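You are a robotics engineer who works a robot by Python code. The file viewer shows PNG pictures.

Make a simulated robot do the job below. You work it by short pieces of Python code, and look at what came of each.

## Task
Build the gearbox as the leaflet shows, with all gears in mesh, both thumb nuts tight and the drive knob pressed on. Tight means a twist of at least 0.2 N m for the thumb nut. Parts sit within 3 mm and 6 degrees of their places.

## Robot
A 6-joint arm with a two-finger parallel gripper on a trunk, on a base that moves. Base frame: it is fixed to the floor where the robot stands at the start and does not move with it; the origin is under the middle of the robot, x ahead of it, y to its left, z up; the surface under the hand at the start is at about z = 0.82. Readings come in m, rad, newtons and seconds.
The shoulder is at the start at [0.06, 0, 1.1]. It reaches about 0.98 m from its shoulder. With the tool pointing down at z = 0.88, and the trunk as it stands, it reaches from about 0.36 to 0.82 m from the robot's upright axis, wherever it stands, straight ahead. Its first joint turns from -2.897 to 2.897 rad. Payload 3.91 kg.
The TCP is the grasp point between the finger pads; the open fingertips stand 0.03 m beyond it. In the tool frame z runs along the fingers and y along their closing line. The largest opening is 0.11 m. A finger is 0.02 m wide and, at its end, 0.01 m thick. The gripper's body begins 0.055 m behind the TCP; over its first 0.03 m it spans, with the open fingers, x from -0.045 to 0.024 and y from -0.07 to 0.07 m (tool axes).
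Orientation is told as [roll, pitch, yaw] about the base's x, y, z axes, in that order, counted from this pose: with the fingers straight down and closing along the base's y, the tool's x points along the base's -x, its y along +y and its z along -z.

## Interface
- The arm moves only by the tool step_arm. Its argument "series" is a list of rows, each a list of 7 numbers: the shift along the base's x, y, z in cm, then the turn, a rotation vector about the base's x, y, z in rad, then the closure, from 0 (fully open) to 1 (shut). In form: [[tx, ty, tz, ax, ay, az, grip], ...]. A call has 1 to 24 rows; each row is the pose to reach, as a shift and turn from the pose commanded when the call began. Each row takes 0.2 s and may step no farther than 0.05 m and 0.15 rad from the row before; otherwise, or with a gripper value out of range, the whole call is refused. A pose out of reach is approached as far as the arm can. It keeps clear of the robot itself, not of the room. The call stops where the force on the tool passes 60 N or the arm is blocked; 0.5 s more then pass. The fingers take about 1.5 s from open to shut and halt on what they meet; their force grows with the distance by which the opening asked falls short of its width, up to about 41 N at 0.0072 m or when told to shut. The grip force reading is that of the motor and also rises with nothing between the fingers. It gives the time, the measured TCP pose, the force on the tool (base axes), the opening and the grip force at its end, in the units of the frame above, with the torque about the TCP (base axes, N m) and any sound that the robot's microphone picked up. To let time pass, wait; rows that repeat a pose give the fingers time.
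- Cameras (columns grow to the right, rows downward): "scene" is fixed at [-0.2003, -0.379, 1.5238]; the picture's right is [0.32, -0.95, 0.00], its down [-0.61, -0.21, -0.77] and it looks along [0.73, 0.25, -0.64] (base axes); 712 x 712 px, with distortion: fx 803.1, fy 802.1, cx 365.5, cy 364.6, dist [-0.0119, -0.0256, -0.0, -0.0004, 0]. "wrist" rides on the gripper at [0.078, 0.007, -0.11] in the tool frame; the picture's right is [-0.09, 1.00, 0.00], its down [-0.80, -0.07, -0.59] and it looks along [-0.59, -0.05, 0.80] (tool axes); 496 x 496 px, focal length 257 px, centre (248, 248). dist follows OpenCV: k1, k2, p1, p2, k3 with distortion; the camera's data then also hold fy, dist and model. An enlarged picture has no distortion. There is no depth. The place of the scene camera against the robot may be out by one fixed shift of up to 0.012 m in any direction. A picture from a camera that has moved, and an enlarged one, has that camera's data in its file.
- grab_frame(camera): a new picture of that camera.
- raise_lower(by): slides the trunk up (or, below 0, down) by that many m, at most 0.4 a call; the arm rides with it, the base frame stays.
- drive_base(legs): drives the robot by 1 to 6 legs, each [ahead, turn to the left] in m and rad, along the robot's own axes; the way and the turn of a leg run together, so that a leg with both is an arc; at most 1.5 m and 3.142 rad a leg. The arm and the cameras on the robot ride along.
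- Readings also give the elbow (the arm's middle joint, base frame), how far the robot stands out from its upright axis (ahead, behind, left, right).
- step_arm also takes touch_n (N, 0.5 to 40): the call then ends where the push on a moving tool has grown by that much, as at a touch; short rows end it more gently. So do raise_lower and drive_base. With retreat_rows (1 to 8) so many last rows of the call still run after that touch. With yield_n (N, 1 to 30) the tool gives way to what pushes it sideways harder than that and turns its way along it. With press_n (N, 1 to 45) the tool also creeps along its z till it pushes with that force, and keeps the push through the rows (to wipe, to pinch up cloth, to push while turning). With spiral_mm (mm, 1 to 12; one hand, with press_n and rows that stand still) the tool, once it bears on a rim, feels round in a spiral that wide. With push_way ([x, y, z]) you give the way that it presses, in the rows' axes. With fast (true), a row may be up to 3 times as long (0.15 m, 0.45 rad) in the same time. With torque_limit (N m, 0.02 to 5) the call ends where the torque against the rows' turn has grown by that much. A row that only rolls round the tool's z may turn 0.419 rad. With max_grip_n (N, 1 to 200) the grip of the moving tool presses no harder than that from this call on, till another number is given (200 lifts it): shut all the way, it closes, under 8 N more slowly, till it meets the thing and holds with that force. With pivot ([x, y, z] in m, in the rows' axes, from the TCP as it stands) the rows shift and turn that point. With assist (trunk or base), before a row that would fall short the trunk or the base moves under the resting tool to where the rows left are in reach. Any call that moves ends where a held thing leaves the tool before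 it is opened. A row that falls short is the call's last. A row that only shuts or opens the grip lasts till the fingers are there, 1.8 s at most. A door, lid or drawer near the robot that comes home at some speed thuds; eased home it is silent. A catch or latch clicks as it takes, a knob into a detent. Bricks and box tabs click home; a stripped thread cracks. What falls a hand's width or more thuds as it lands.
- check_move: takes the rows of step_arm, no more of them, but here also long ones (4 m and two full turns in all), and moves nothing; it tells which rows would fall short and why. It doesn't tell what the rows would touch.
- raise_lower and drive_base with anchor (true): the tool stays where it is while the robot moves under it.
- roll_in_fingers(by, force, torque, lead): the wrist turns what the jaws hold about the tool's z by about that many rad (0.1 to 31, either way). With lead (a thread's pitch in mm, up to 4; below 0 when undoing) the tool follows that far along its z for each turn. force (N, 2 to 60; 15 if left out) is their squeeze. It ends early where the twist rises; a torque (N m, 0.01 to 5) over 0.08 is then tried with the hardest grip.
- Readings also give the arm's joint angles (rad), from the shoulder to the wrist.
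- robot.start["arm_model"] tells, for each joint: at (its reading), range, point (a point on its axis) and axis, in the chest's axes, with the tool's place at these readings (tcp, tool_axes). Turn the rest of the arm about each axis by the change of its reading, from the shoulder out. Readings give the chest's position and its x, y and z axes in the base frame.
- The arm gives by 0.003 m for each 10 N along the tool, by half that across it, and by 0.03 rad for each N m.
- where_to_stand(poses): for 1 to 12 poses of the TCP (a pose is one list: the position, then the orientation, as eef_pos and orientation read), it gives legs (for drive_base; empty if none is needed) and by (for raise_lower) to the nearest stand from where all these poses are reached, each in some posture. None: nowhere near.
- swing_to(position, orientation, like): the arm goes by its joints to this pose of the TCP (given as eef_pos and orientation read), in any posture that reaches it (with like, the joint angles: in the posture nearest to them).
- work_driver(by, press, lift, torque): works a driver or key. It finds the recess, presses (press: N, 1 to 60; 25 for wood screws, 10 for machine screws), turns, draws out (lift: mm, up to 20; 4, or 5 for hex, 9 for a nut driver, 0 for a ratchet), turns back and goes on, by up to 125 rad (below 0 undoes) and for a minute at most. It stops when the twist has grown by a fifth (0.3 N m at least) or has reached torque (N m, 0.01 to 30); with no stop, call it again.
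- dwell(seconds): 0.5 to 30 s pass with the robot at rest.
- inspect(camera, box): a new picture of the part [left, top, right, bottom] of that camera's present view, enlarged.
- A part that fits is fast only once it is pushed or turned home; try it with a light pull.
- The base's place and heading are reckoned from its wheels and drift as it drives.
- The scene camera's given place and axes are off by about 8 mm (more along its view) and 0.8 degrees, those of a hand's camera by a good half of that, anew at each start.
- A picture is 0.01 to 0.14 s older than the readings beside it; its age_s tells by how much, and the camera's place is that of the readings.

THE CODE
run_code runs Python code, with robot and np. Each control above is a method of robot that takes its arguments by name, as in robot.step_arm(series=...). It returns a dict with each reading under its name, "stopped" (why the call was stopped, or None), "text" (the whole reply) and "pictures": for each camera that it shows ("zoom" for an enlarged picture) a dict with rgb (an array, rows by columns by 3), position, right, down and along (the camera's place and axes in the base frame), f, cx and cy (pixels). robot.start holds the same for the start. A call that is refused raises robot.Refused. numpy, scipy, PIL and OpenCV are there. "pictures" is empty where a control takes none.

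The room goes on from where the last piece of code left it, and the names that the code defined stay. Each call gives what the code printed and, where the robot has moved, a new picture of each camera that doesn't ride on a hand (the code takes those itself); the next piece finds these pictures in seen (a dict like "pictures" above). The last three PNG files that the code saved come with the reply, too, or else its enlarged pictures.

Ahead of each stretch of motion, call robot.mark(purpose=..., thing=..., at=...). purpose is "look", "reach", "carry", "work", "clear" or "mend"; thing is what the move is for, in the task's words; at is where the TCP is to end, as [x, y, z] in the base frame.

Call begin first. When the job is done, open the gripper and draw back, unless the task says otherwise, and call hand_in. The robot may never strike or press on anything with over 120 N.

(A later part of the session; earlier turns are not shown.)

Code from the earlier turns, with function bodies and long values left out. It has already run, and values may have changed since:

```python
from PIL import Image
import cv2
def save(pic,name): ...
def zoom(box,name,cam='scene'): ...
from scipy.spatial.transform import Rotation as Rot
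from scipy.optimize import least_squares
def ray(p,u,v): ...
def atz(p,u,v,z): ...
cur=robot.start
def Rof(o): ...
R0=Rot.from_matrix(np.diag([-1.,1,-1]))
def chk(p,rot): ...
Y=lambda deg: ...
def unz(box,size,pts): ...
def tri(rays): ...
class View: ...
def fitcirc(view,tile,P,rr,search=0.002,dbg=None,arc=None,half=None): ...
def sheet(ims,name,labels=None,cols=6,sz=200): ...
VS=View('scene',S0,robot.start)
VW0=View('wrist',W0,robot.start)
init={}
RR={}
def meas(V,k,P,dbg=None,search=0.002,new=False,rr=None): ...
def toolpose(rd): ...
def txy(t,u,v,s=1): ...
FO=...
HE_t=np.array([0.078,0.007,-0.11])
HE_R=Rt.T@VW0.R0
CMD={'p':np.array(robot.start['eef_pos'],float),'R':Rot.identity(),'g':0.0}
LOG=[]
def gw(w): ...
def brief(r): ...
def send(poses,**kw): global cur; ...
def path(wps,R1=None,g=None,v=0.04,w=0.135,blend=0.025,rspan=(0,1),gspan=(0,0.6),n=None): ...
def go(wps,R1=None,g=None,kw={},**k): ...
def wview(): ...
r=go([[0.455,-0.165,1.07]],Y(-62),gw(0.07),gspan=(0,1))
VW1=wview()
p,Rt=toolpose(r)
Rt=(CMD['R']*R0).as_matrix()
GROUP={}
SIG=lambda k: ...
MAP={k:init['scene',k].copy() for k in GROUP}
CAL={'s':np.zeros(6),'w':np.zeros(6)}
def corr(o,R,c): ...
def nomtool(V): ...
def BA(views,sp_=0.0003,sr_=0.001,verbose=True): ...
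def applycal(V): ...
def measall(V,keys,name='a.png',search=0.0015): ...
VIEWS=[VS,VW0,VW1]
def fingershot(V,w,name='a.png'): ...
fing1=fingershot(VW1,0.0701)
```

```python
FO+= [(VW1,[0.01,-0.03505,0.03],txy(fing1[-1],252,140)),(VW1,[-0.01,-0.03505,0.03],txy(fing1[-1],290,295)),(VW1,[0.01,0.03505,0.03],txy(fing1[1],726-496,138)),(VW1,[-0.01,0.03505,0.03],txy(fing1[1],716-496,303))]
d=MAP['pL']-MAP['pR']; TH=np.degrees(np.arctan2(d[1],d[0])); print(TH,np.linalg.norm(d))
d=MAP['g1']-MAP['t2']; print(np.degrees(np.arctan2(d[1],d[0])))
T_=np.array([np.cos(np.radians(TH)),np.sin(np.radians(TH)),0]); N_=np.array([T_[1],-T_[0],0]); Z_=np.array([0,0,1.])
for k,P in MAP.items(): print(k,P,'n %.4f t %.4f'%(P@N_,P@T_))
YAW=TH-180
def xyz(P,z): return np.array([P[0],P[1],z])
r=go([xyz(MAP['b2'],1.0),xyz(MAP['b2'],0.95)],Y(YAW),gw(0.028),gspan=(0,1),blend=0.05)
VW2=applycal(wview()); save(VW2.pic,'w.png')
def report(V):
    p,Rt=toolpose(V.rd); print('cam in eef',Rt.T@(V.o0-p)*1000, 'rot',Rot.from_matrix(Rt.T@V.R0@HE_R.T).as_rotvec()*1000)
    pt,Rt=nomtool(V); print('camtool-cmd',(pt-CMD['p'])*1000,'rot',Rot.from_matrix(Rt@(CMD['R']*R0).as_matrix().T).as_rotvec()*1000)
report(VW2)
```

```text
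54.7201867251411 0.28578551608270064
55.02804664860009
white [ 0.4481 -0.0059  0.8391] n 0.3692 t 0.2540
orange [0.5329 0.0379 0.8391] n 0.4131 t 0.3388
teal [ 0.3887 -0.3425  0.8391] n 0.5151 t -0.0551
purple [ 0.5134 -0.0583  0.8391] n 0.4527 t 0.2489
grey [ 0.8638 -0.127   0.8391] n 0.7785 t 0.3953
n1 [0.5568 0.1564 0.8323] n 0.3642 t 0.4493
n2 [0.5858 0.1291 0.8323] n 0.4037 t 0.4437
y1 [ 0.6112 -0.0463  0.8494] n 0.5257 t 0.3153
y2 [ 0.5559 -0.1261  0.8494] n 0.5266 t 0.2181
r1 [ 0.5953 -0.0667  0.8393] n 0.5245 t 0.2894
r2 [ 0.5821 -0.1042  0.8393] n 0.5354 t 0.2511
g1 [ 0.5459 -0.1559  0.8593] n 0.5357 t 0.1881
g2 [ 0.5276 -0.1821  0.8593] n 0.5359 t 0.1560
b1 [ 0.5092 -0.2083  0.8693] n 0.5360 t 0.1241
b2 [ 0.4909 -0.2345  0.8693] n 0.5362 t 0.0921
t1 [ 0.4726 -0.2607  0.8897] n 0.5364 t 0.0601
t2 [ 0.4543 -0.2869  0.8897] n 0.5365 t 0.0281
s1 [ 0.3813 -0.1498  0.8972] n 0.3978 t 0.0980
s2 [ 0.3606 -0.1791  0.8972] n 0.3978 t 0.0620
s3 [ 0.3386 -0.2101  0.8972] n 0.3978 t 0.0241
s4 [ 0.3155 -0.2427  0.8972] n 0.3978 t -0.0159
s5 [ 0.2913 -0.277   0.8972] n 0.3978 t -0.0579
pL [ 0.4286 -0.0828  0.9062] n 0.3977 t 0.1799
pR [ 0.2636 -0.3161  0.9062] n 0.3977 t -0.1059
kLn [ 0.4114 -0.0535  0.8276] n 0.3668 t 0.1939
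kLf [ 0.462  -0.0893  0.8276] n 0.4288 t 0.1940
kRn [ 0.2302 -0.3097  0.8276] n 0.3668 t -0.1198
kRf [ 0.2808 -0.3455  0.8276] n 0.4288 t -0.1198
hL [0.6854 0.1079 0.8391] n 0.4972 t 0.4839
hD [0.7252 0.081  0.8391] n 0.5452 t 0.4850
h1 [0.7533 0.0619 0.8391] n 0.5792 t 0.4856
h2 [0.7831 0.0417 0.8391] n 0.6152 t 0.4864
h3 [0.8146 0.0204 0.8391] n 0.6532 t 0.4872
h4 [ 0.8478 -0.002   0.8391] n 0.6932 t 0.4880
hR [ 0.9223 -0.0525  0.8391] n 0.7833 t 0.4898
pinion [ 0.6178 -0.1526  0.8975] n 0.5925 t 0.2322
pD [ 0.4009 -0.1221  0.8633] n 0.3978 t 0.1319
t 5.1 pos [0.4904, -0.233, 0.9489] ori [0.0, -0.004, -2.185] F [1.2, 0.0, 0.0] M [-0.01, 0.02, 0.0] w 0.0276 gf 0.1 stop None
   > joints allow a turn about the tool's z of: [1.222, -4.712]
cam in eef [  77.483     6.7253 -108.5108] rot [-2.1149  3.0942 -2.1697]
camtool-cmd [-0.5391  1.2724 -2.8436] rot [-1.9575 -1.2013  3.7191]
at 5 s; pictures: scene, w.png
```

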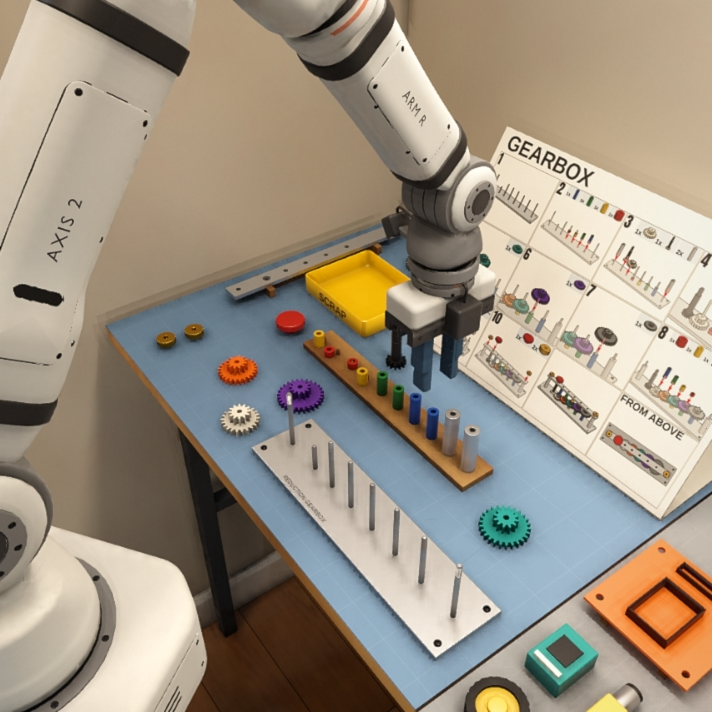

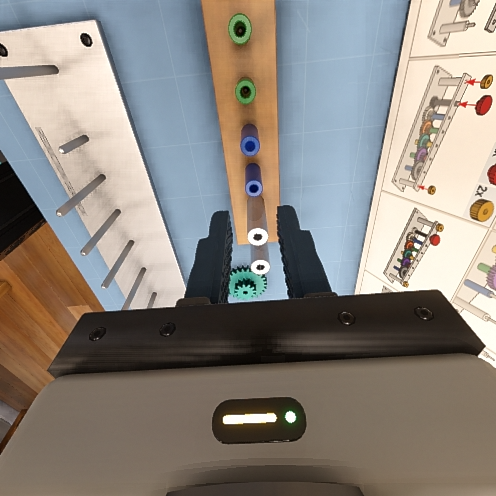

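```python
measall(VW2,['pD','s1','s2','s3','kLf','teal','g1','g2','b1','b2','t1','t2'],search=0.003)
fing2=fingershot(VW2,0.028,'b.png')
r2=robot.grab_frame(camera='wrist'); print({k:v for k,v in r2['pictures']['wrist'].items() if k!='rgb'}); print({k:v for k,v in VW2.pic.items() if k!='rgb'})
print(r2.keys())
```

```text
pD [ 1.51 -0.  ] 1.09 0.81 0.023 | s1 [2.03 0.15] 1.14 0.65 0.035 | s2 [2.05 0.42] 1.37 0.63 0.059 | s3 [2.39 0.62] 1.31 0.61 0.058 | kLf [ 0.76 -0.1 ] 3.97 1.54 0.05 | teal [1.84 1.93] 3.2 1.33 0.024 | g1 [0.24 0.37] 3.45 0.76 0.025 | g2 [0.42 0.57] 3.44 0.86 0.021 | b1 [0.61 0.78] 3.44 0.74 0.022 | b2 [0.8  1.02] 3.42 0.95 0.021 | t1 [1.07 1.33] 3.4 1.17 0.031 | t2 [1.3  1.63] 3.39 1.13 0.032 | 
{'position': array([ 0.5408, -0.1732,  1.0571]), 'right': array([ 0.7635, -0.6459,  0.0004]), 'down': array([-0.5191, -0.6131,  0.5955]), 'along': array([-0.3844, -0.4549, -0.8033]), 'f': 257.0, 'cx': 248.0, 'cy': 248.0, 'age_s': 0.041}
{'position': array([ 0.5408, -0.1732,  1.0571]), 'right': array([ 0.7635, -0.6459,  0.0004]), 'down': array([-0.5191, -0.6131,  0.5955]), 'along': array([-0.3844, -0.4549, -0.8033]), 'f': 257.0, 'cx': 248.0, 'cy': 248.0, 'age_s': 0.041}
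dict_keys(['stopped', 'text', 'taken', 'pictures'])
at 5 s; pictures: a.png, b.png
```

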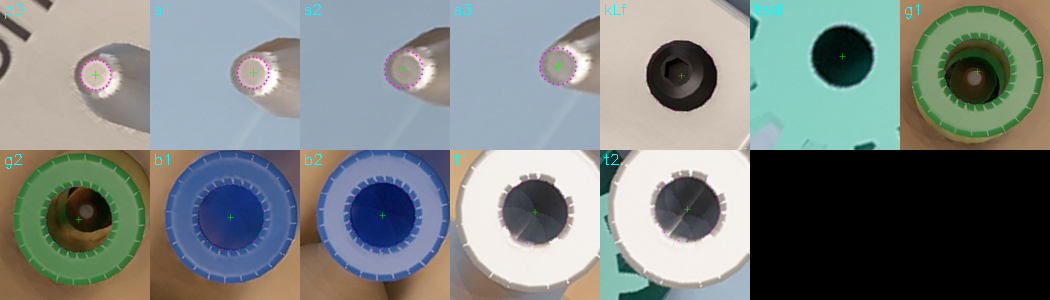

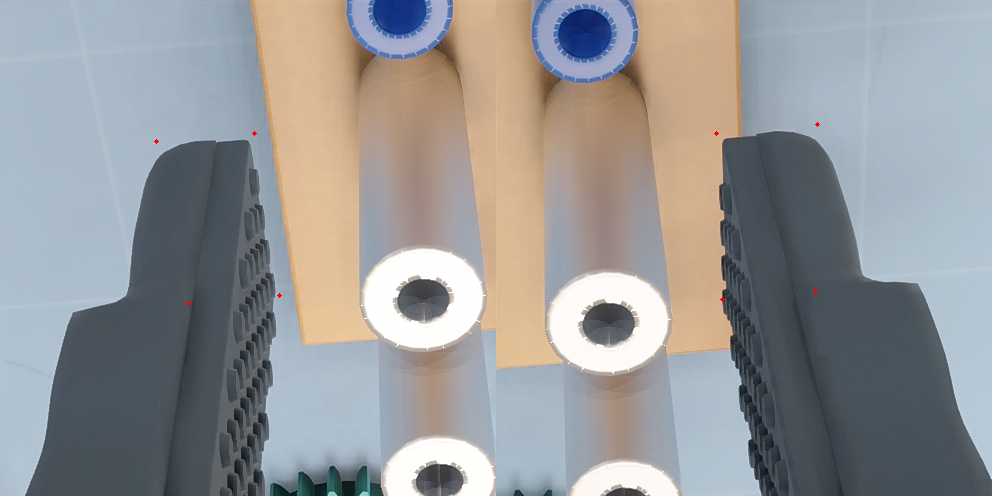

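```python
for k in ('s2','s3'): print(meas(VW2,k,VW2.atz(VW2.obs[k]['xy'],MAP[k][2]),rr=[(0.001,0.00115)],search=0.0006))
FO+= [(VW2,[0.01,-0.014,0.03],txy(fing2[-1],249,140)),(VW2,[0.01,0.014,0.03],txy(fing2[1],723-496,138))]
CAL['f']=np.array([0.0007,-0.0003,-0.0003]); CAL['k']=np.zeros(2)
def BA(views,sp_=0.0005,sr_=0.0015,verbose=True,freef=False):
    keys=[k for k in MAP if any(k in V.obs for V in views)]; groups=sorted({GROUP[k] for k in keys})
    WV=[V for V in views if V.cam=='wrist']; B=17
    x0=np.r_[CAL['s'],CAL['w'],CAL['f'],0,0,np.concatenate([getattr(V,'pv',np.zeros(6)) for V in WV]),np.concatenate([MAP[k][:2] for k in keys]),[np.mean([MAP[k][2] for k in keys if GROUP[k]==g]) for g in groups]]
    i1=B+6*len(WV); i2=i1+2*len(keys); gi=np.array([groups.index(GROUP[k]) for k in keys])
    pre={}
    for V in views:
        ks=[k for k in V.obs if k in keys]
        pre[V]=(np.array([keys.index(k) for k in ks],int),np.array([V.obs[k]['xy'] for k in ks]).reshape(-1,2),np.array([SIG(k) for k in ks]),ks)
    def unpack(x):
        pts=np.c_[x[i1:i2].reshape(-1,2),x[i2:][gi]]; poses={}; tools={}
        for V in views:
            if V.cam=='scene': poses[V]=corr(V.o0,V.R0,x[:6])
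            else:
                j=B+6*WV.index(V); pt,Rt=nomtool(V); dR=Rot.from_rotvec(x[j:j+3]).as_matrix()
                pt=pt+x[j+3:j+6]; Rt=dR@Rt; tools[V]=(pt,Rt)
                poses[V]=corr(pt+Rt@HE_t,Rt@HE_R,x[6:12])
        return pts,poses,tools
    def res(x,det=False):
        pts,poses,tools=unpack(x); out=[];D={}; fs={'scene':1+x[15],'wrist':1+x[16]}
        for V in views:
            idx,xy,sg,ks=pre[V]
            if not len(idx): continue
            o,R=poses[V]; q=(pts[idx]-o)@R; e=(q[:,:2]/q[:,2:]*fs[V.cam]-xy)*q[:,2:]**2/np.linalg.norm(q,axis=1)[:,None]
            out.append((e/sg[:,None]).ravel()); D[V]=dict(zip(ks,e))
        fe=[]
        for V,Pt,xy in FO:
            Pt=np.array(Pt)+[np.sign(Pt[0])*x[13],np.sign(Pt[1])*x[12],x[14]]
            pt,Rt=tools[VW0 if V.cam=='scene' else V]; o,R=poses[V]; q=(pt+Rt@Pt-o)@R
            e=(q[:2]/q[2]*fs[V.cam]-xy)*q[2]; out.append(e/(0.0005 if V.cam=='scene' else 0.0002)); fe.append(e)
        out+= [x[:3]/0.012,x[3:6]/[0.008,0.008,0.03],x[6:9]/0.007,x[9:12]/0.004,(x[12:15]-[0.0007,-0.0003,-0.0002])/[0.0004,0.0005,0.0003],x[15:17]/(0.02 if freef else 1e-5)]
        out.append([(np.linalg.norm(pts[keys.index('pL')]-pts[keys.index('pR')])-0.286)/0.0001])
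        pv=x[B:i1].reshape(-1,6); out+=[(pv[:,:3]/sr_).ravel(),(pv[:,3:]/sp_).ravel()]
        return (D,fe) if det else np.concatenate(out)
    s=least_squares(res,x0,x_scale=0.001,loss='soft_l1',f_scale=2.0); x=s.x
    pts,poses,tools=unpack(x); CAL['s']=x[:6].copy(); CAL['w']=x[6:12].copy(); CAL['f']=x[12:15].copy()
    for k,P in zip(keys,pts): MAP[k]=P.copy()
    for V in views:
        V.o,V.R=poses[V]
        if V in tools: V.tool=tools[V]; j=B+6*WV.index(V); V.pv=x[j:j+6].copy()
    if verbose:
        cov=np.linalg.inv(s.jac.T@s.jac); sd=np.sqrt(np.diag(cov))
        print('cost',s.cost,len(s.fun)); print('scene',x[:6]*1000,'+-',sd[:6]*1000); print('wrist',x[6:12]*1000,'+-',sd[6:12]*1000); print('fing,f',x[12:17]*1000,sd[12:17]*1000); print('per view\n',x[B:i1].reshape(-1,6)*1000)
        D,fe=res(x,True)
        for V in D: print(V.cam,'rms mm',round(float(np.sqrt(np.mean(np.array(list(D[V].values()))**2)))*1000,3),{k:np.round(e*1000,2).tolist() for k,e in D[V].items() if np.linalg.norm(e)>2.5*SIG(k)})
        print('fingers',np.round(np.array(fe)*1000,2).tolist())
        print('z',{g:(round(z,4),round(d*1000,2)) for g,z,d in zip(groups,x[i2:].tolist(),sd[i2:].tolist())}, 'xy sd',np.median(sd[i1:i2])*1000)
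VIEWS=[VS,VW0,VW1,VW2]
BA(VIEWS,freef=True); print()
BA(VIEWS)
for V in VIEWS[1:]:
    p,Rt=toolpose(V.rd); print('BA tool - eef',(V.tool[0]-p)*1000,Rot.from_matrix(V.tool[1]@Rt.T).as_rotvec()*1000, 'tilt',Rot.from_matrix(V.tool[1]@R0.as_matrix()).as_euler('xyz'))
```

```text
(array([ 0.3629, -0.1788,  0.8972]), [np.float64(0.0010599657215974829)], np.float64(0.5911011589186353), 5.190762498401762e-05)
(array([ 0.3413, -0.2094,  0.8972]), [np.float64(0.0010657576721516367)], np.float64(0.5974112301992675), 3.059125584910478e-05)
cost 15.307409224114997 270
scene [ 2.4599  5.4142 -0.2952  1.7821  2.9322 32.2886] +- [0.9888 1.4885 1.3199 1.2961 0.9159 3.0187]
wrist [-4.9775  3.3468  5.6524 -4.0477 -4.7257 -2.3144] +- [1.1081 1.4541 1.2971 0.2504 0.2647 0.5095]
fing,f [ 0.7739 -0.2905 -0.2082 -1.738  -0.6194] [0.1159 0.0802 0.2993 3.8371 1.1258]
per view
 [[ 0.3637 -0.1125  1.1016  0.5024  0.2233 -0.6461]
 [ 0.2225  0.3978  0.0158 -0.0227  0.0471 -0.1917]
 [-0.4658  0.8631 -0.3856 -0.4727 -0.2671  1.1159]]
scene rms mm 0.019 {}
wrist rms mm 0.037 {}
wrist rms mm 0.042 {}
wrist rms mm 0.022 {}
fingers [[-0.13, -0.02], [-0.02, 0.07], [-0.04, 0.1], [0.1, 0.09], [-0.15, -0.19], [0.04, -0.78], [-0.01, -0.18], [0.11, -0.15], [0.16, -0.16], [-0.07, 0.04], [-0.11, -0.21], [-0.14, -0.09], [0.07, 0.03]]
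z {'b': (0.8692, 0.63), 'g': (0.8593, 0.65), 'gear': (0.839, 0.63), 'h': (0.839, 0.94), 'k': (0.8275, 0.68), 'nut': (0.8322, 0.74), 'p': (0.9062, 0.59), 'pD': (0.8632, 0.6), 'pinion': (0.8975, 0.91), 'r': (0.8392, 0.71), 's': (0.8972, 0.59), 't': (0.8897, 0.62), 'y': (0.8493, 0.7)} xy sd 0.48646194950273075

cost 15.466965458941754 270
scene [ 2.4574  5.4559 -0.3785  1.7571  2.9414 30.984 ] +- [0.9612 1.4854 1.3115 1.2943 0.8968 0.6245]
wrist [-4.9649  3.1925  5.6086 -4.0204 -4.7243 -2.4067] +- [1.1097 1.4158 1.2919 0.243  0.2644 0.459 ]
fing,f [ 0.7722 -0.2906 -0.2077 -0.     -0.    ] [0.113  0.0799 0.2993 0.01   0.01  ]
per view
 [[ 0.3107  0.0532  1.1148  0.5031  0.2294 -0.6516]
 [ 0.1901  0.5308 -0.0267  0.0028  0.0475 -0.1858]
 [-0.7364  0.8541 -0.3331 -0.5083 -0.2739  1.1073]]
scene rms mm 0.02 {}
wrist rms mm 0.036 {}
wrist rms mm 0.042 {}
wrist rms mm 0.021 {}
fingers [[-0.13, -0.03], [-0.02, 0.07], [-0.04, 0.1], [0.1, 0.1], [-0.16, -0.2], [0.03, -0.79], [-0.02, -0.18], [0.11, -0.15], [0.16, -0.16], [-0.07, 0.04], [-0.11, -0.21], [-0.14, -0.09], [0.07, 0.03]]
z {'b': (0.8693, 0.62), 'g': (0.8593, 0.64), 'gear': (0.8391, 0.62), 'h': (0.8391, 0.92), 'k': (0.8275, 0.67), 'nut': (0.8322, 0.72), 'p': (0.9062, 0.59), 'pD': (0.8633, 0.6), 'pinion': (0.8976, 0.91), 'r': (0.8393, 0.7), 's': (0.8972, 0.59), 't': (0.8897, 0.61), 'y': (0.8494, 0.68)} xy sd 0.44748055189156555
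BA tool - eef [-0.7901  0.0174 -1.0586] [0.3107 0.0532 1.1148] tilt [0.0013 0.0001 0.0021]
BA tool - eef [-0.3279  0.376  -0.8957] [ 2.1465 -1.8474  2.2406] tilt [ 0.0056  0.     -1.0818]
BA tool - eef [-0.5185 -0.5089 -0.6363] [ 0.5789 -2.6498  1.8457] tilt [ 0.0018 -0.002  -2.1832]
at 5 s; pictures: none, as the robot has not moved
```

```python
for k in ['pD','s1','s2','s3','s4','s5']: RR[k]=[(0.001,0.00122)]
d=MAP['pL']-MAP['pR']; TH=np.degrees(np.arctan2(d[1],d[0])); print(TH)
T_=np.array([np.cos(np.radians(TH)),np.sin(np.radians(TH)),0]); N_=np.array([T_[1],-T_[0],0]); YAW=TH-180
STATIC=set(MAP)-{'pinion'}
HELD={'r':0,'z':(0,0)}
def hidden(V,P,w,margin=0.004):
    pt,Rt=V.tool; a=(V.o-pt)@Rt; b=(P-pt)@Rt; q=a+np.linspace(0.02,1,400)[:,None]*(b-a); x,y,z=q.T; m=margin*np.linspace(0.02,1,400)
    f=(abs(x)<0.010+m)&(abs(y)>w/2-m)&(((abs(y)<w/2+0.01+m)&(z<0.03+m))|((abs(y)<w/2+0.02+m)&(z<0.002+m)))&(z>-0.06)
    body=(x<0.024+m)&(x>-0.045)&(abs(y)<0.075)&(z<-0.055+m)
    h=(np.hypot(x,y)<HELD['r']+m)&(z>HELD['z'][0]-m)&(z<HELD['z'][1]+m)&(HELD['r']>0)
    return bool((f|body|h).any())
def pnp(V,ks):
    pt0,Rt0=nomtool(V); P=np.array([MAP[k] for k in ks]); xy=np.array([V.obs[k]['xy'] for k in ks]); sg=np.array([SIG(k) for k in ks])
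    def pose(x):
        pt=pt0+x[3:]; Rt=Rot.from_rotvec(x[:3]).as_matrix()@Rt0
        return (pt,Rt),corr(pt+Rt@HE_t,Rt@HE_R,CAL['w'])
    def err(x):
        _,(o,R)=pose(x); q=(P-o)@R; return (q[:,:2]/q[:,2:]-xy)*q[:,2:]**2/np.linalg.norm(q,axis=1)[:,None]
    s=least_squares(lambda x:np.r_[(err(x)/sg[:,None]).ravel(),x[:3]/0.0015,x[3:]/0.0008],np.zeros(6),x_scale=0.001,loss='soft_l1',f_scale=1.5)
    s=least_squares(lambda x:np.r_[(err(x)/sg[:,None]).ravel(),x[:3]/0.0015,x[3:]/0.0008],s.x,x_scale=0.001,loss='cauchy',f_scale=2.5)
    V.tool,(V.o,V.R)=pose(s.x); V.pv=s.x.copy(); V.sd=np.sqrt(np.diag(np.linalg.inv(s.jac.T@s.jac)))
    return dict(zip(ks,np.linalg.norm(err(s.x),axis=1)))
ERR={'p':np.zeros(3),'r':np.zeros(3)}
def tn(v): return np.round(np.array([v@T_,v@N_,v[2]])*1000,2)
def locate(skip=(),nmax=9,name='loc.png',show=False):
    V=applycal(wview()); w=cur['width']; c=[]
    for k in STATIC:
        if k in skip or np.dot(MAP[k]-V.o,V.R[:,2])<0.04: continue
        u,v=V.px(MAP[k]); dd=MAP[k]-V.o
        if 12<u<484 and 12<v<484 and not hidden(V,MAP[k],w) and -dd[2]/np.linalg.norm(dd)>0.42: c.append((np.linalg.norm(dd)*(1.25 if k[0]=='k' else 1),k))
    ks=[];ims=[];lab=[]
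    for _,k in sorted(c):
        if len(ks)>=nmax: break
        C,rs,sc,rms=meas(V,k,MAP[k],ims,search=0.0024,new=True); lab.append(k)
        lo,hi=RR[k][0]
        if sc>0.45 and rms<0.00007 and lo-0.00008<rs[0]<hi+0.00008: ks.append(k)
        else: del V.obs[k]; lab[-1]+=' X'
    if ks:
        e=pnp(V,ks); bad=[k for k in ks if e[k]>max(0.0003,2.5*SIG(k))]
        for k in bad: del V.obs[k]
        ks=[k for k in ks if k not in bad]
        if bad and ks: e=pnp(V,ks)
        print('loc',{k:round(e[k]*1000,2) for k in ks},'bad',bad,'pv',np.round(V.pv*1000,1),'sd',np.round(V.sd*1000,2))
    else: print('no features')
    if show and ims: sheet(ims,name,lab,cols=7,sz=150)
    ERR['p']=V.tool[0]-CMD['p']; ERR['r']=Rot.from_matrix(V.tool[1]@(CMD['R']*R0).as_matrix().T).as_rotvec()
    print('tool',V.tool[0],'err(t,n,z)',tn(ERR['p']),'rot err(t,n,z) mrad',tn(ERR['r']))
    return V
def intool(V,P): return (np.asarray(P)-V.tool[0])@V.tool[1]
ERR['p']=VW2.tool[0]-CMD['p']; print(tn(ERR['p']))
r=go([xyz(MAP['b2'],0.880)-ERR['p']],Y(YAW),gw(0.024),v=0.025)
V=locate(skip=('b2',),show=True); save(V.pic,'w.png')
print('b2 in tool',intool(V,MAP['b2'])*1000)
```

```text
54.81234998997666
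[ 0.21 -1.43 -1.74]
t 6.4 pos [0.4918, -0.2343, 0.8798] ori [-0.001, -0.004, -2.185] F [0.4, 0.8, 0.1] M [0.01, 0.03, -0.02] w 0.0237 gf 0.1 stop None
   > joints allow a turn about the tool's z of: [1.222, -4.712]
loc {'g1': np.float64(0.01), 'b1': np.float64(0.02), 'g2': np.float64(0.03), 'kLf': np.float64(0.11)} bad [] pv [-0.2 -0.1 -0.3  2.   0.1 -0.7] sd [1.46 1.48 1.3  0.11 0.09 0.31]
tool [ 0.492  -0.2336  0.8807] err(t,n,z) [ 1.13 -0.98 -1.  ] rot err(t,n,z) mrad [-0.59 -4.59  1.3 ]
b2 in tool [-0.8594 -0.4554 11.4761]
at 6 s; pictures: scene, loc.png, w.png
```

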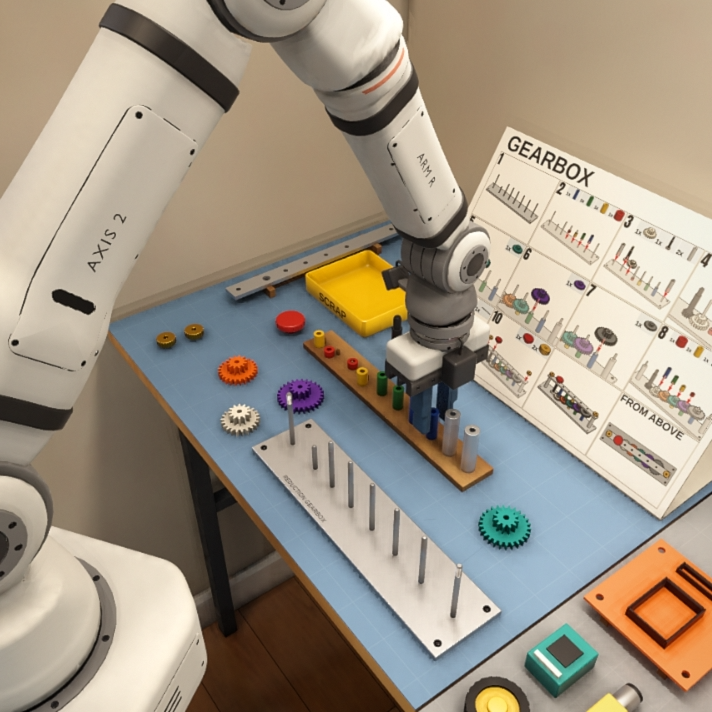

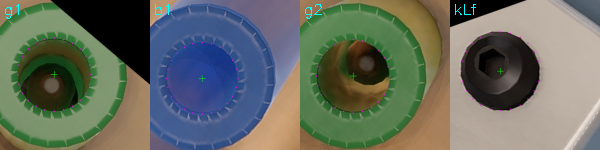

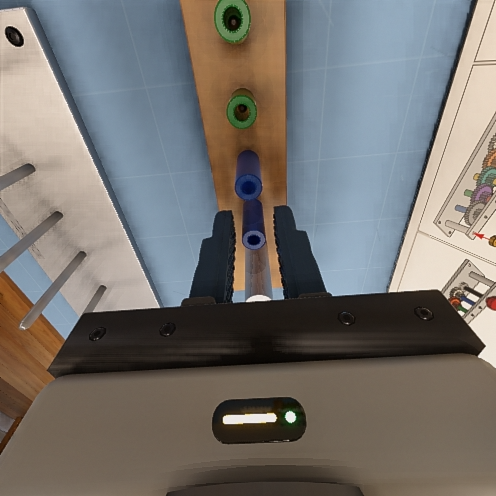

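```python
r=send([(CMD['p'],CMD['R'],1.0)],max_grip_n=20)
V=locate(skip=('b2',)); ims=[]
C,rs,sc,rms=meas(V,'b2',MAP['b2'],ims,new=True); print(C-MAP['b2'],rs,sc,rms); del V.obs['b2']
H=intool(V,C); print('held top in tool',H*1000)
STATIC.discard('b2')
t=V.shot(C-[0,0,0.015]); save(t,'a.png')
```

```text
t 7.3 pos [0.4921, -0.2343, 0.8795] ori [-0.001, -0.004, -2.185] F [-0.3, -0.5, 1.8] M [-0.01, -0.01, 0.0] w 0.0132 gf 18.9 stop None
   > mean force: [-0.29, 0.25, -0.04]
   > joints allow a turn about the tool's z of: [1.222, -4.712]
loc {'g1': np.float64(0.01), 'g2': np.float64(0.03), 'kLf': np.float64(0.15)} bad [] pv [-0.2 -0.1 -0.2  1.9  0.1 -0.6] sd [1.46 1.49 1.39 0.14 0.11 0.49]
tool [ 0.4923 -0.2335  0.8806] err(t,n,z) [ 1.31 -0.76 -1.13] rot err(t,n,z) mrad [-0.46 -4.87  1.22]
[ 0.0004 -0.0006  0.    ] [np.float64(0.003475251007054383)] 0.95620125671719 1.549704899431818e-05
held top in tool [-1.2647  0.0266 11.3466]
at 7 s; pictures: scene, a.png
```

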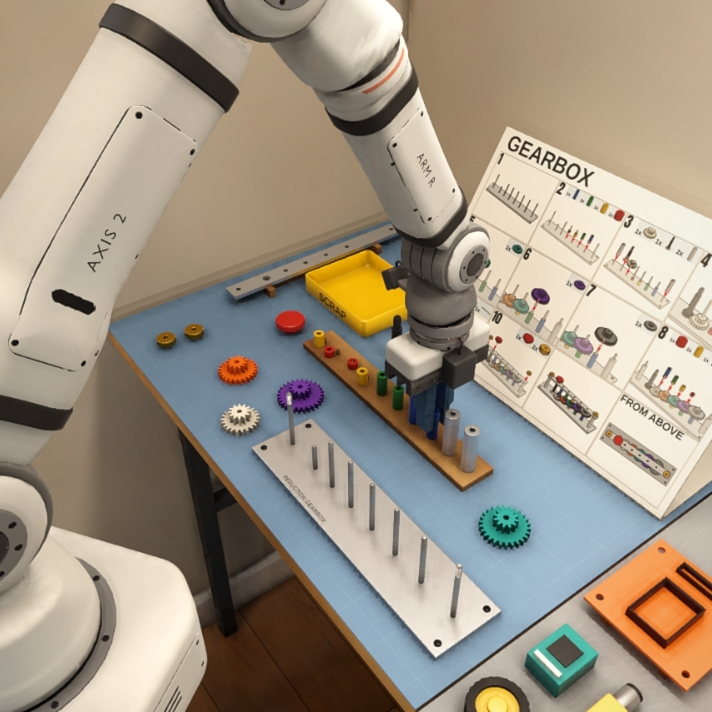

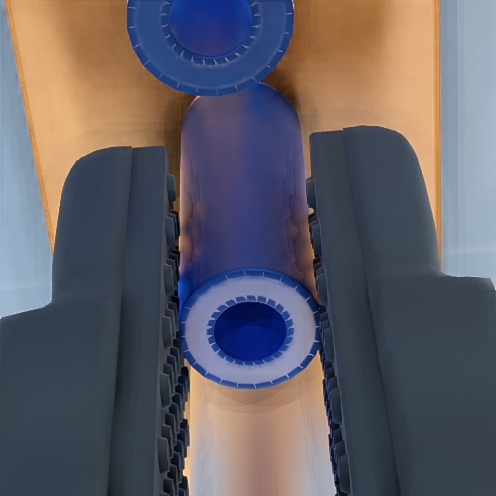

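```python
def sethold(V,C,L,r):
    HELD.update(top=intool(V,C),bot=intool(V,C-[0,0,L]),r=r,L=L); HELD['z']=(HELD['top'][2],HELD['bot'][2])
def tcp_for(Pb,R=None,key='bot'):
    Rt=((R or CMD['R'])*R0).as_matrix(); Rt=Rot.from_rotvec(ERR['r']).as_matrix()@Rt
    return np.asarray(Pb)-Rt@HELD[key]
sethold(V,C,0.040,0.007)
ZP=0.8272
tgt=tcp_for(MAP['s5']+[0,0,0.006])-ERR['p']
robot.mark(purpose='carry',thing='blue spacer',at=list(map(float,tcp_for(xyz(MAP['s5'],ZP)))))
r=go([xyz(CMD['p'],tgt[2]+0.012),tgt+[0,0,0.014],tgt],blend=[0.03,0.012])
V=locate(show=True); save(V.pic,'w.png')
def heldcheck(V,k,dbg=None):
    P=V.tool[0]+V.tool[1]@HELD['top']
    t=V.shot(P); C,rs,sc,rms=fitcirc(V,t,P,RR[k],0.0012,dbg); d=intool(V,C)-HELD['top']
    print('held moved',np.round(d*1000,2),'r',round(rs[0]*1000,2),round(sc,2),round(rms*1000,3)); return t,d
t,d=heldcheck(V,'b2'); save(t,'a.png')
B=V.tool[0]+V.tool[1]@HELD['bot']; print('bottom - tip',tn(B-MAP['s5']))
```

```text
t 9.7 pos [0.2905, -0.2776, 0.9547] ori [0.0, 0.0, -2.186] F [-0.6, -1.1, 1.0] M [-0.01, 0.0, 0.01] w 0.0132 gf 18.8 stop None
   > joints allow a turn about the tool's z of: [1.571, -4.189]
loc {'s3': np.float64(0.05), 's4': np.float64(0.08), 'pR': np.float64(0.02), 'teal': np.float64(0.01)} bad [] pv [ 0.6 -0.5 -0.3  1.4 -0.4  0.6] sd [1.2  0.93 0.61 0.09 0.09 0.14]
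tool [ 0.2913 -0.2774  0.9541] err(t,n,z) [-0.41 -0.48 -1.57] rot err(t,n,z) mrad [-2.37  1.19  2.44]
held moved [ 0.01 -0.    0.  ] r 3.45 1.03 0.016
bottom - tip [-1.4   0.38  5.55]
at 10 s; pictures: scene, loc.png, w.png, a.png
```

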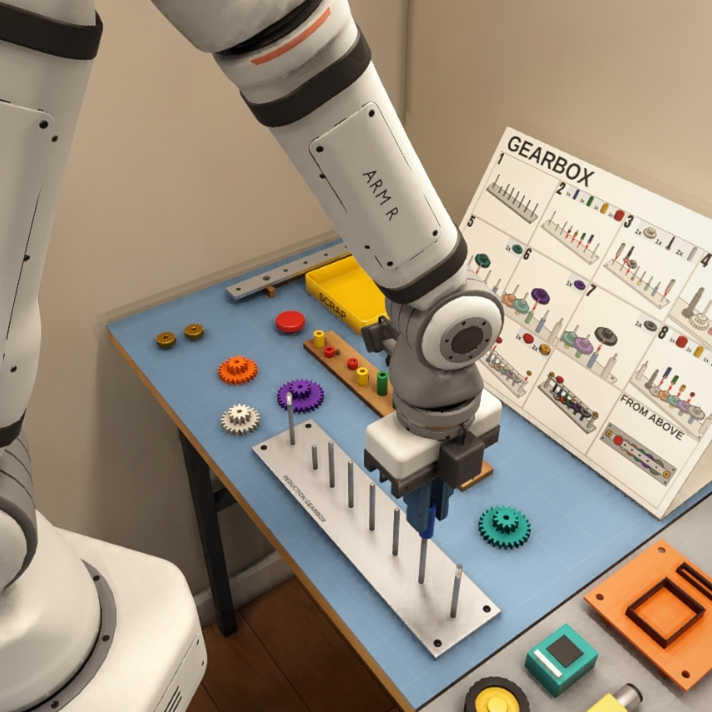

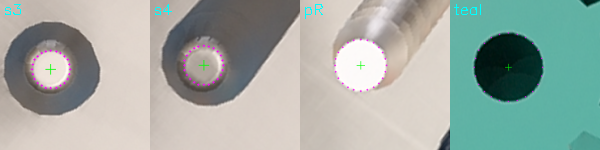

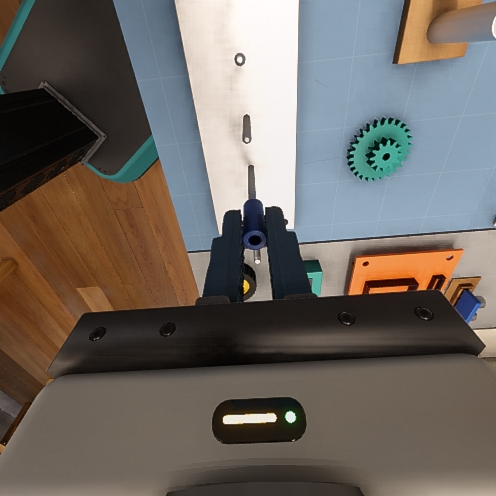

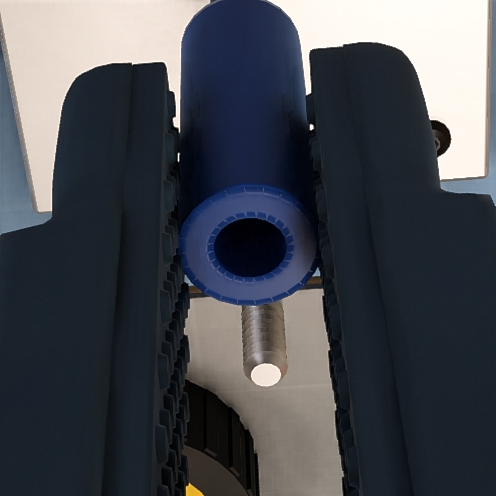

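```python
def overlay(V,P,circles,name=None,span=None,gamma=0.7,crop=None,sz=712):
    t=V.shot(P,span); im=np.clip(255*(t['rgb']/255.)**gamma,0,255).astype(np.uint8)
    c=V.xy(P)*t['f']+[t['cx'],t['cy']]; s=1; o=np.zeros(2)
    if crop:
        h=crop/2/np.dot(P-V.o,V.R[:,2])*t['f']; s=sz/(2*h); o=c-h
        im=cv2.warpAffine(im,np.array([[s,0,-o[0]*s+0.5*s-0.5],[0,s,-o[1]*s+0.5*s-0.5]]),(sz,sz),flags=cv2.INTER_CUBIC)
    im=np.ascontiguousarray(im)
    for C,r_ in circles:
        for a in np.linspace(0,2*np.pi,int(np.clip(r_*5000,10,60)),endpoint=False):
            q=(V.xy(np.asarray(C)+r_*np.array([np.cos(a),np.sin(a),0]))*t['f']+[t['cx'],t['cy']]-o)*s-0.5
            cv2.circle(im,(int(round(q[0])),int(round(q[1]))),1,(255,0,255),-1)
    if name: Image.fromarray(im).save(name)
    return im
overlay(VS,B,[(B,0.007),(MAP['s5'],0.0011),(xyz(MAP['s5'],ZP),0.003)],'a.png',crop=0.04)
overlay(V,B,[(B,0.007),(V.tool[0]+V.tool[1]@HELD['top'],0.007),(xyz(MAP['s5'],ZP),0.003)],'b.png')
pb=xyz(MAP['s4'],ZP); overlay(VS,pb,[(pb,0.003)],'c.png',crop=0.02);
```

```text
at 10 s; pictures: a.png, b.png, c.png
```

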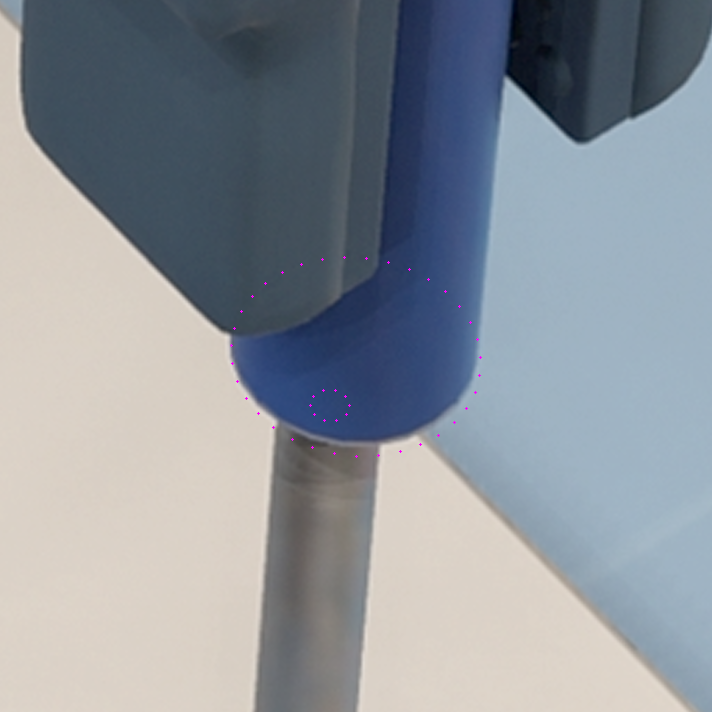

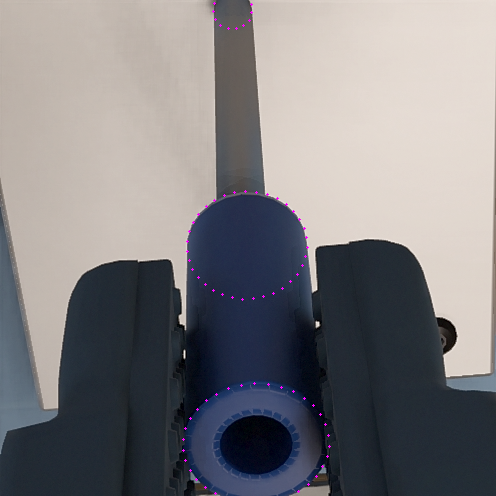

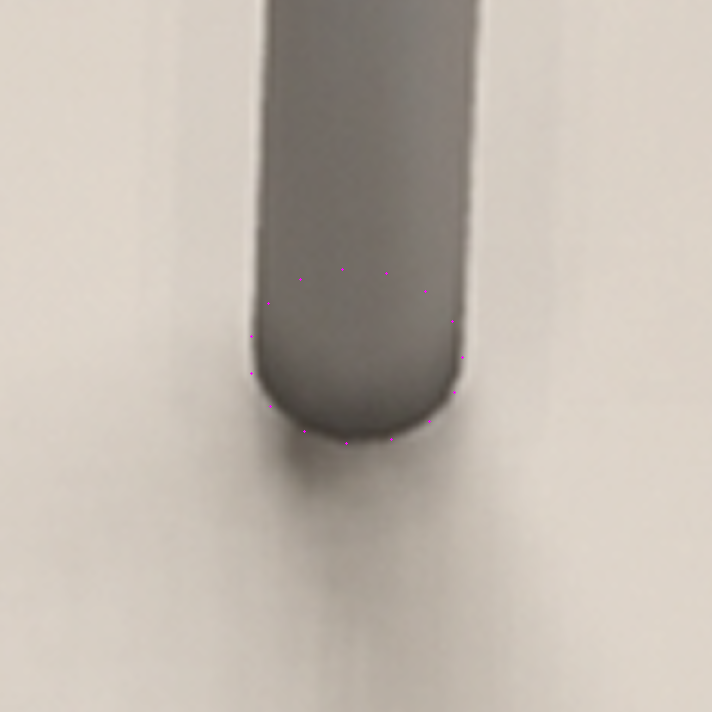

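```python
def insert(pin,zseat,touch=8,ztip=None,stop_above=0.0002,R1=None):
    ztip=ztip or MAP[pin][2]; R1=R1 or CMD['R']
    f=lambda z: tcp_for(xyz(MAP[pin],z),R1)-ERR['p']
    zs=[ztip+0.003,ztip+0.001,ztip-0.002]; z=zs[-1]; zend=zseat+stop_above
    zs=[a for a in zs if a>zend+0.001]; z=zs[-1]
    while z-0.005>zend+0.003: z-=0.005; zs.append(z)
    zs+= [(z+zend)/2 if z-zend<0.004 else zend+0.002,zend]
    return send([(f(z),R1,CMD['g']) for z in zs],touch_n=touch)
r=insert('s5',ZP)
V=locate(); save(V.pic,'w.png')
t,d=heldcheck(V,'b2')
B=V.tool[0]+V.tool[1]@HELD['bot']; print('bottom - seat',tn(B-xyz(MAP['s5'],ZP)))
overlay(VS,B,[(B,0.007)],'a.png',crop=0.05);
```

```text
t 13.6 pos [0.292, -0.2762, 0.88] ori [0.0, 0.0, -2.186] F [0.1, -0.8, 0.0] M [0.04, 0.04, -0.03] w 0.0132 gf 18.4 stop None
   > joints allow a turn about the tool's z of: [1.745, -4.363]
loc {'s3': np.float64(0.06), 's4': np.float64(0.16), 's5': np.float64(0.08), 'teal': np.float64(0.02)} bad [] pv [-0.1  1.  -0.8  0.9 -0.1 -0.3] sd [1.2  1.14 0.77 0.04 0.07 0.14]
tool [ 0.2924 -0.276   0.8784] err(t,n,z) [-0.11 -0.07 -1.92] rot err(t,n,z) mrad [-2.84 -0.    2.27]
held moved [-0.13 -0.29 -0.  ] r 3.76 0.38 0.055
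bottom - seat [ 0.24  0.44 -0.15]
at 14 s; pictures: scene, w.png, a.png
```

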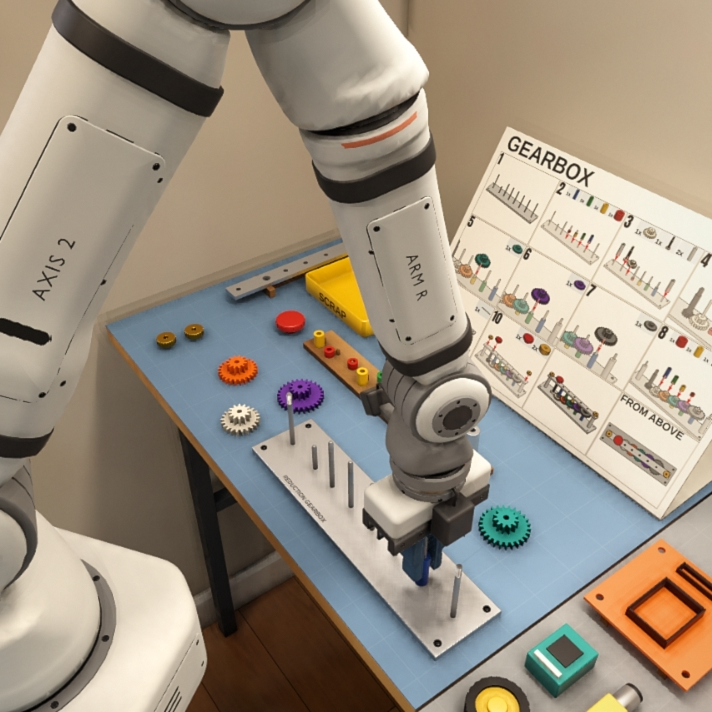

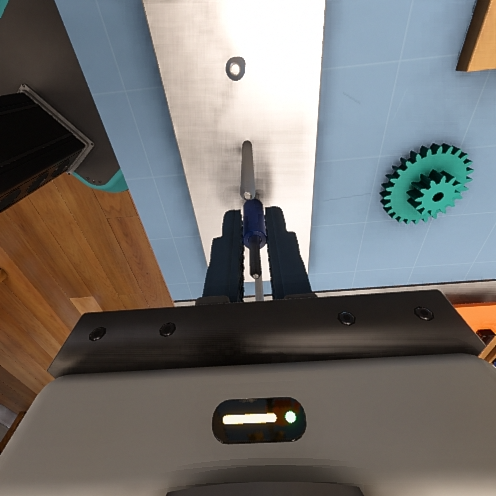

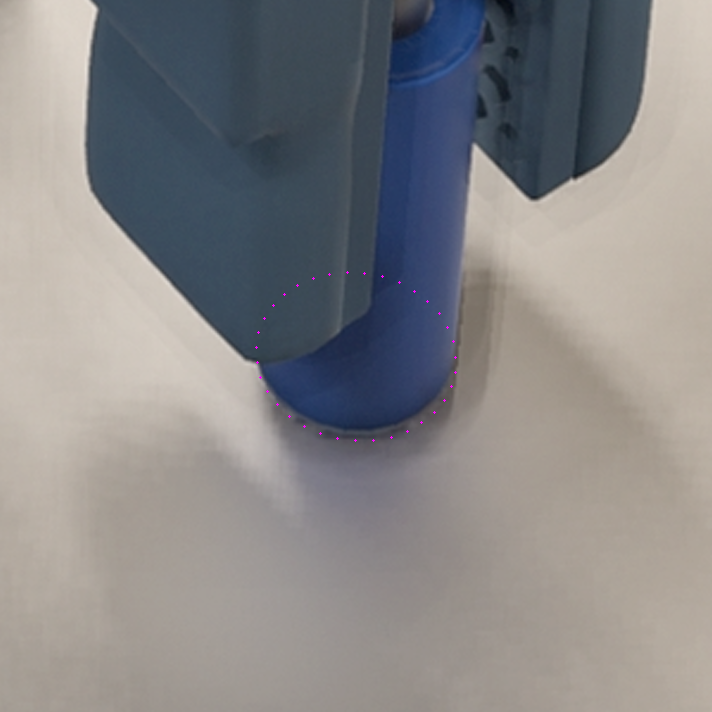

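```python
ETAB=[(np.array([0.492,-0.2336,0.8807]),1.13e-3*T_-0.98e-3*N_-1.0e-3*Z_),(np.array([0.2913,-0.2774,0.9541]),-0.41e-3*T_-0.48e-3*N_-1.57e-3*Z_)]
def eguess(P):
    w=np.array([1/(np.linalg.norm(P-a)+0.02)**3 for a,_ in ETAB]); return (w[:,None]*np.array([e for _,e in ETAB])).sum(0)/w.sum()
def note_err(): ETAB.append((CMD['p'].copy(),ERR['p'].copy()))
def release(thing,w,zup):
    robot.mark(purpose='clear',thing=thing,at=list(map(float,xyz(CMD['p'],zup))))
    r=send([(CMD['p'],CMD['R'],gw(w))]); HELD['r']=0; return r
def reach(thing,P,w,R1=None,zup=0.955,v=0.04,blend=[0.018,0.03],**k):
    robot.mark(purpose='reach',thing=thing,at=list(map(float,P)))
    tg=P-eguess(P)
    return go([xyz(CMD['p'],zup),xyz(tg,zup),tg],R1,gw(w),v=v,blend=blend,**k)
release('blue spacer',0.024,0.955)
r=reach('green spacer',xyz(MAP['g2'],0.872),0.024)
V=locate(skip=('g2',)); note_err(); save(V.pic,'w.png')
print('g2 in tool',intool(V,MAP['g2'])*1000)
```

```text
t 14.3 pos [0.2921, -0.2762, 0.8797] ori [0.0, 0.0, -2.186] F [-0.3, -0.4, 0.2] M [-0.02, -0.02, 0.02] w 0.024 gf 0.2 stop None
   > mean force: [-0.16, -0.07, -0.01]
   > joints allow a turn about the tool's z of: [1.745, -4.363]
t 17.6 pos [0.5262, -0.1822, 0.873] ori [0.0, 0.0, -2.186] F [0.1, 0.5, 0.5] M [-0.01, 0.03, 0.03] w 0.024 gf 0.1 stop None
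   > joints allow a turn about the tool's z of: [1.222, -4.712]
loc {'g1': np.float64(0.04), 'y2': np.float64(0.06), 'r2': np.float64(0.01), 'b1': np.float64(0.03), 'purple': np.float64(0.05), 'pD': np.float64(0.02), 'kLf': np.float64(0.08)} bad [] pv [ 0.  -0.6 -0.3  0.3  0.4 -0.4] sd [1.18 0.98 0.6  0.07 0.07 0.13]
tool [ 0.5264 -0.182   0.8732] err(t,n,z) [ 0.04 -1.74  0.16] rot err(t,n,z) mrad [-2.47  0.04  1.84]
g2 in tool [ 1.0475  0.7404 13.8688]
at 18 s; pictures: scene, w.png
```

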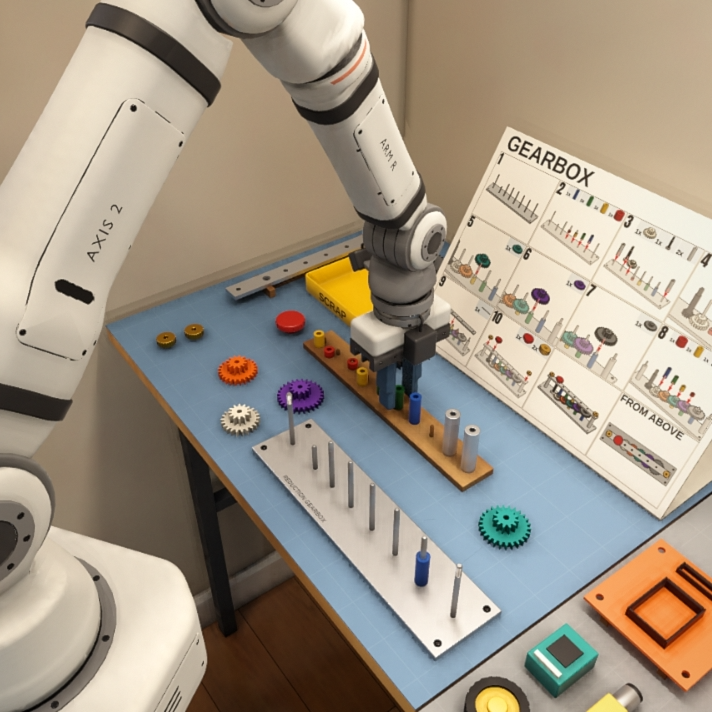

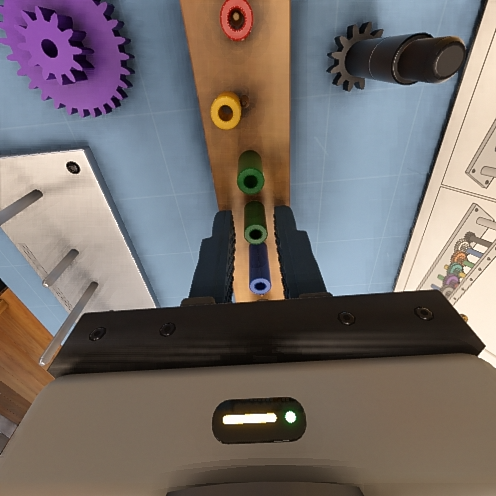

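```python
ims=[]
C,rs,sc,rms=meas(V,'pinion',MAP['pinion'],ims,new=True,search=0.002); print('pinion',C-MAP['pinion'],rs,sc,rms)
VIEWS.append(V)
Pp=MAP['pinion']
overlay(V,xyz(Pp,0.86),[(Pp,0.0035),(xyz(Pp,0.8291),0.014),(xyz(Pp,0.8291),0.0065),(xyz(Pp,0.8191),0.014),(xyz(Pp,0.8791),0.0065)],'b.png',span=0.11)
def grip(k,L,rad,force=20,rr=None,skip=(),dz=0):
    global V
    r=send([(CMD['p'],CMD['R'],1.0)],max_grip_n=force)
    STATIC.discard(k)
    V=locate(skip=skip); P=MAP[k].copy(); q=intool(V,P); q[1]=0; P=xyz(V.tool[0]+V.tool[1]@q,P[2]); ims=[]
    t=V.shot(P); C,rs,sc,rms=fitcirc(V,t,P,rr or RR[k],0.002,ims)
    print('part moved',tn(C-MAP[k]),'r',round(rs[0]*1000,2),round(sc,2),round(rms*1000,3))
    sethold(V,C,L,rad); print('held top in tool',HELD['top']*1000)
    return t,ims[0]
def hover(thing,pin,zseat,gap=0.006,R1=None,clear=0.012,ztip=None,zmin=None,blend=[0.03,0.012],**k):
    global V
    ztip=ztip or MAP[pin][2]; R1=R1 or CMD['R']
    tg=tcp_for(xyz(MAP[pin],ztip+gap),R1); tg=tg-eguess(tg)
    robot.mark(purpose='carry',thing=thing,at=list(map(float,tcp_for(xyz(MAP[pin],zseat),R1))))
    zu=max(tg[2]+clear,zmin or 0)
    r=go([xyz(CMD['p'],zu),xyz(tg,zu),tg],R1,blend=blend,**k)
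    V=locate(); note_err()
    B=V.tool[0]+V.tool[1]@HELD['bot']; print('bottom - tip',tn(B-xyz(MAP[pin],ztip))); return B
t,d=grip('g2',0.030,0.007)
if 0.012<cur['width']<0.0145 and abs(HELD['top'][1])<0.0005:
    B=hover('green spacer','s4',ZP)
    t,d=heldcheck(V,'g2'); save(t,'a.png')
```

```text
pinion [-0.0001  0.0003  0.    ] [np.float64(0.0034007930867693305)] 0.6302103436041945 2.5392790215688884e-05
t 18.8 pos [0.5259, -0.1819, 0.8733] ori [0.0, -0.002, -2.186] F [-0.8, -0.4, 0.3] M [0.04, -0.01, -0.01] w 0.0131 gf 17.6 stop None
   > mean force: [0.32, -0.2, 0.28]
   > joints allow a turn about the tool's z of: [1.222, -4.712]
loc {'g1': np.float64(0.04), 'y2': np.float64(0.04), 'r2': np.float64(0.02), 'b1': np.float64(0.01), 'purple': np.float64(0.03), 'pD': np.float64(0.01), 'kLf': np.float64(0.07)} bad [] pv [-0.  -0.8 -0.6  0.5  0.3 -0.6] sd [1.18 0.99 0.6  0.07 0.07 0.13]
tool [ 0.5262 -0.1818  0.8734] err(t,n,z) [ 0.1  -2.    0.37] rot err(t,n,z) mrad [-2.59 -0.36  1.6 ]
part moved [-0.02 -0.97  0.  ] r 3.46 0.89 0.023
held top in tool [ 0.9838  0.0264 14.0704]
t 21.4 pos [0.3146, -0.2445, 0.9492] ori [-0.002, -0.002, -2.186] F [0.8, 0.1, -0.4] M [-0.02, 0.0, 0.02] w 0.0131 gf 17.6 stop None
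   > joints allow a turn about the tool's z of: [1.571, -4.363]
loc {'s2': np.float64(0.07), 's3': np.float64(0.06), 't2': np.float64(0.09), 'teal': np.float64(0.02)} bad [] pv [ 0.9  0.2 -0.4  0.2 -0.  -0.1] sd [1.11 1.28 0.65 0.1  0.08 0.23]
tool [ 0.315  -0.2442  0.9483] err(t,n,z) [-1.04  0.   -0.53] rot err(t,n,z) mrad [ 0.14 -0.26  2.91]
bottom - tip [-0.67  0.39  7.  ]
held moved [ 0.01  0.01 -0.  ] r 3.46 0.83 0.015
at 21 s; pictures: scene, b.png, a.png
```

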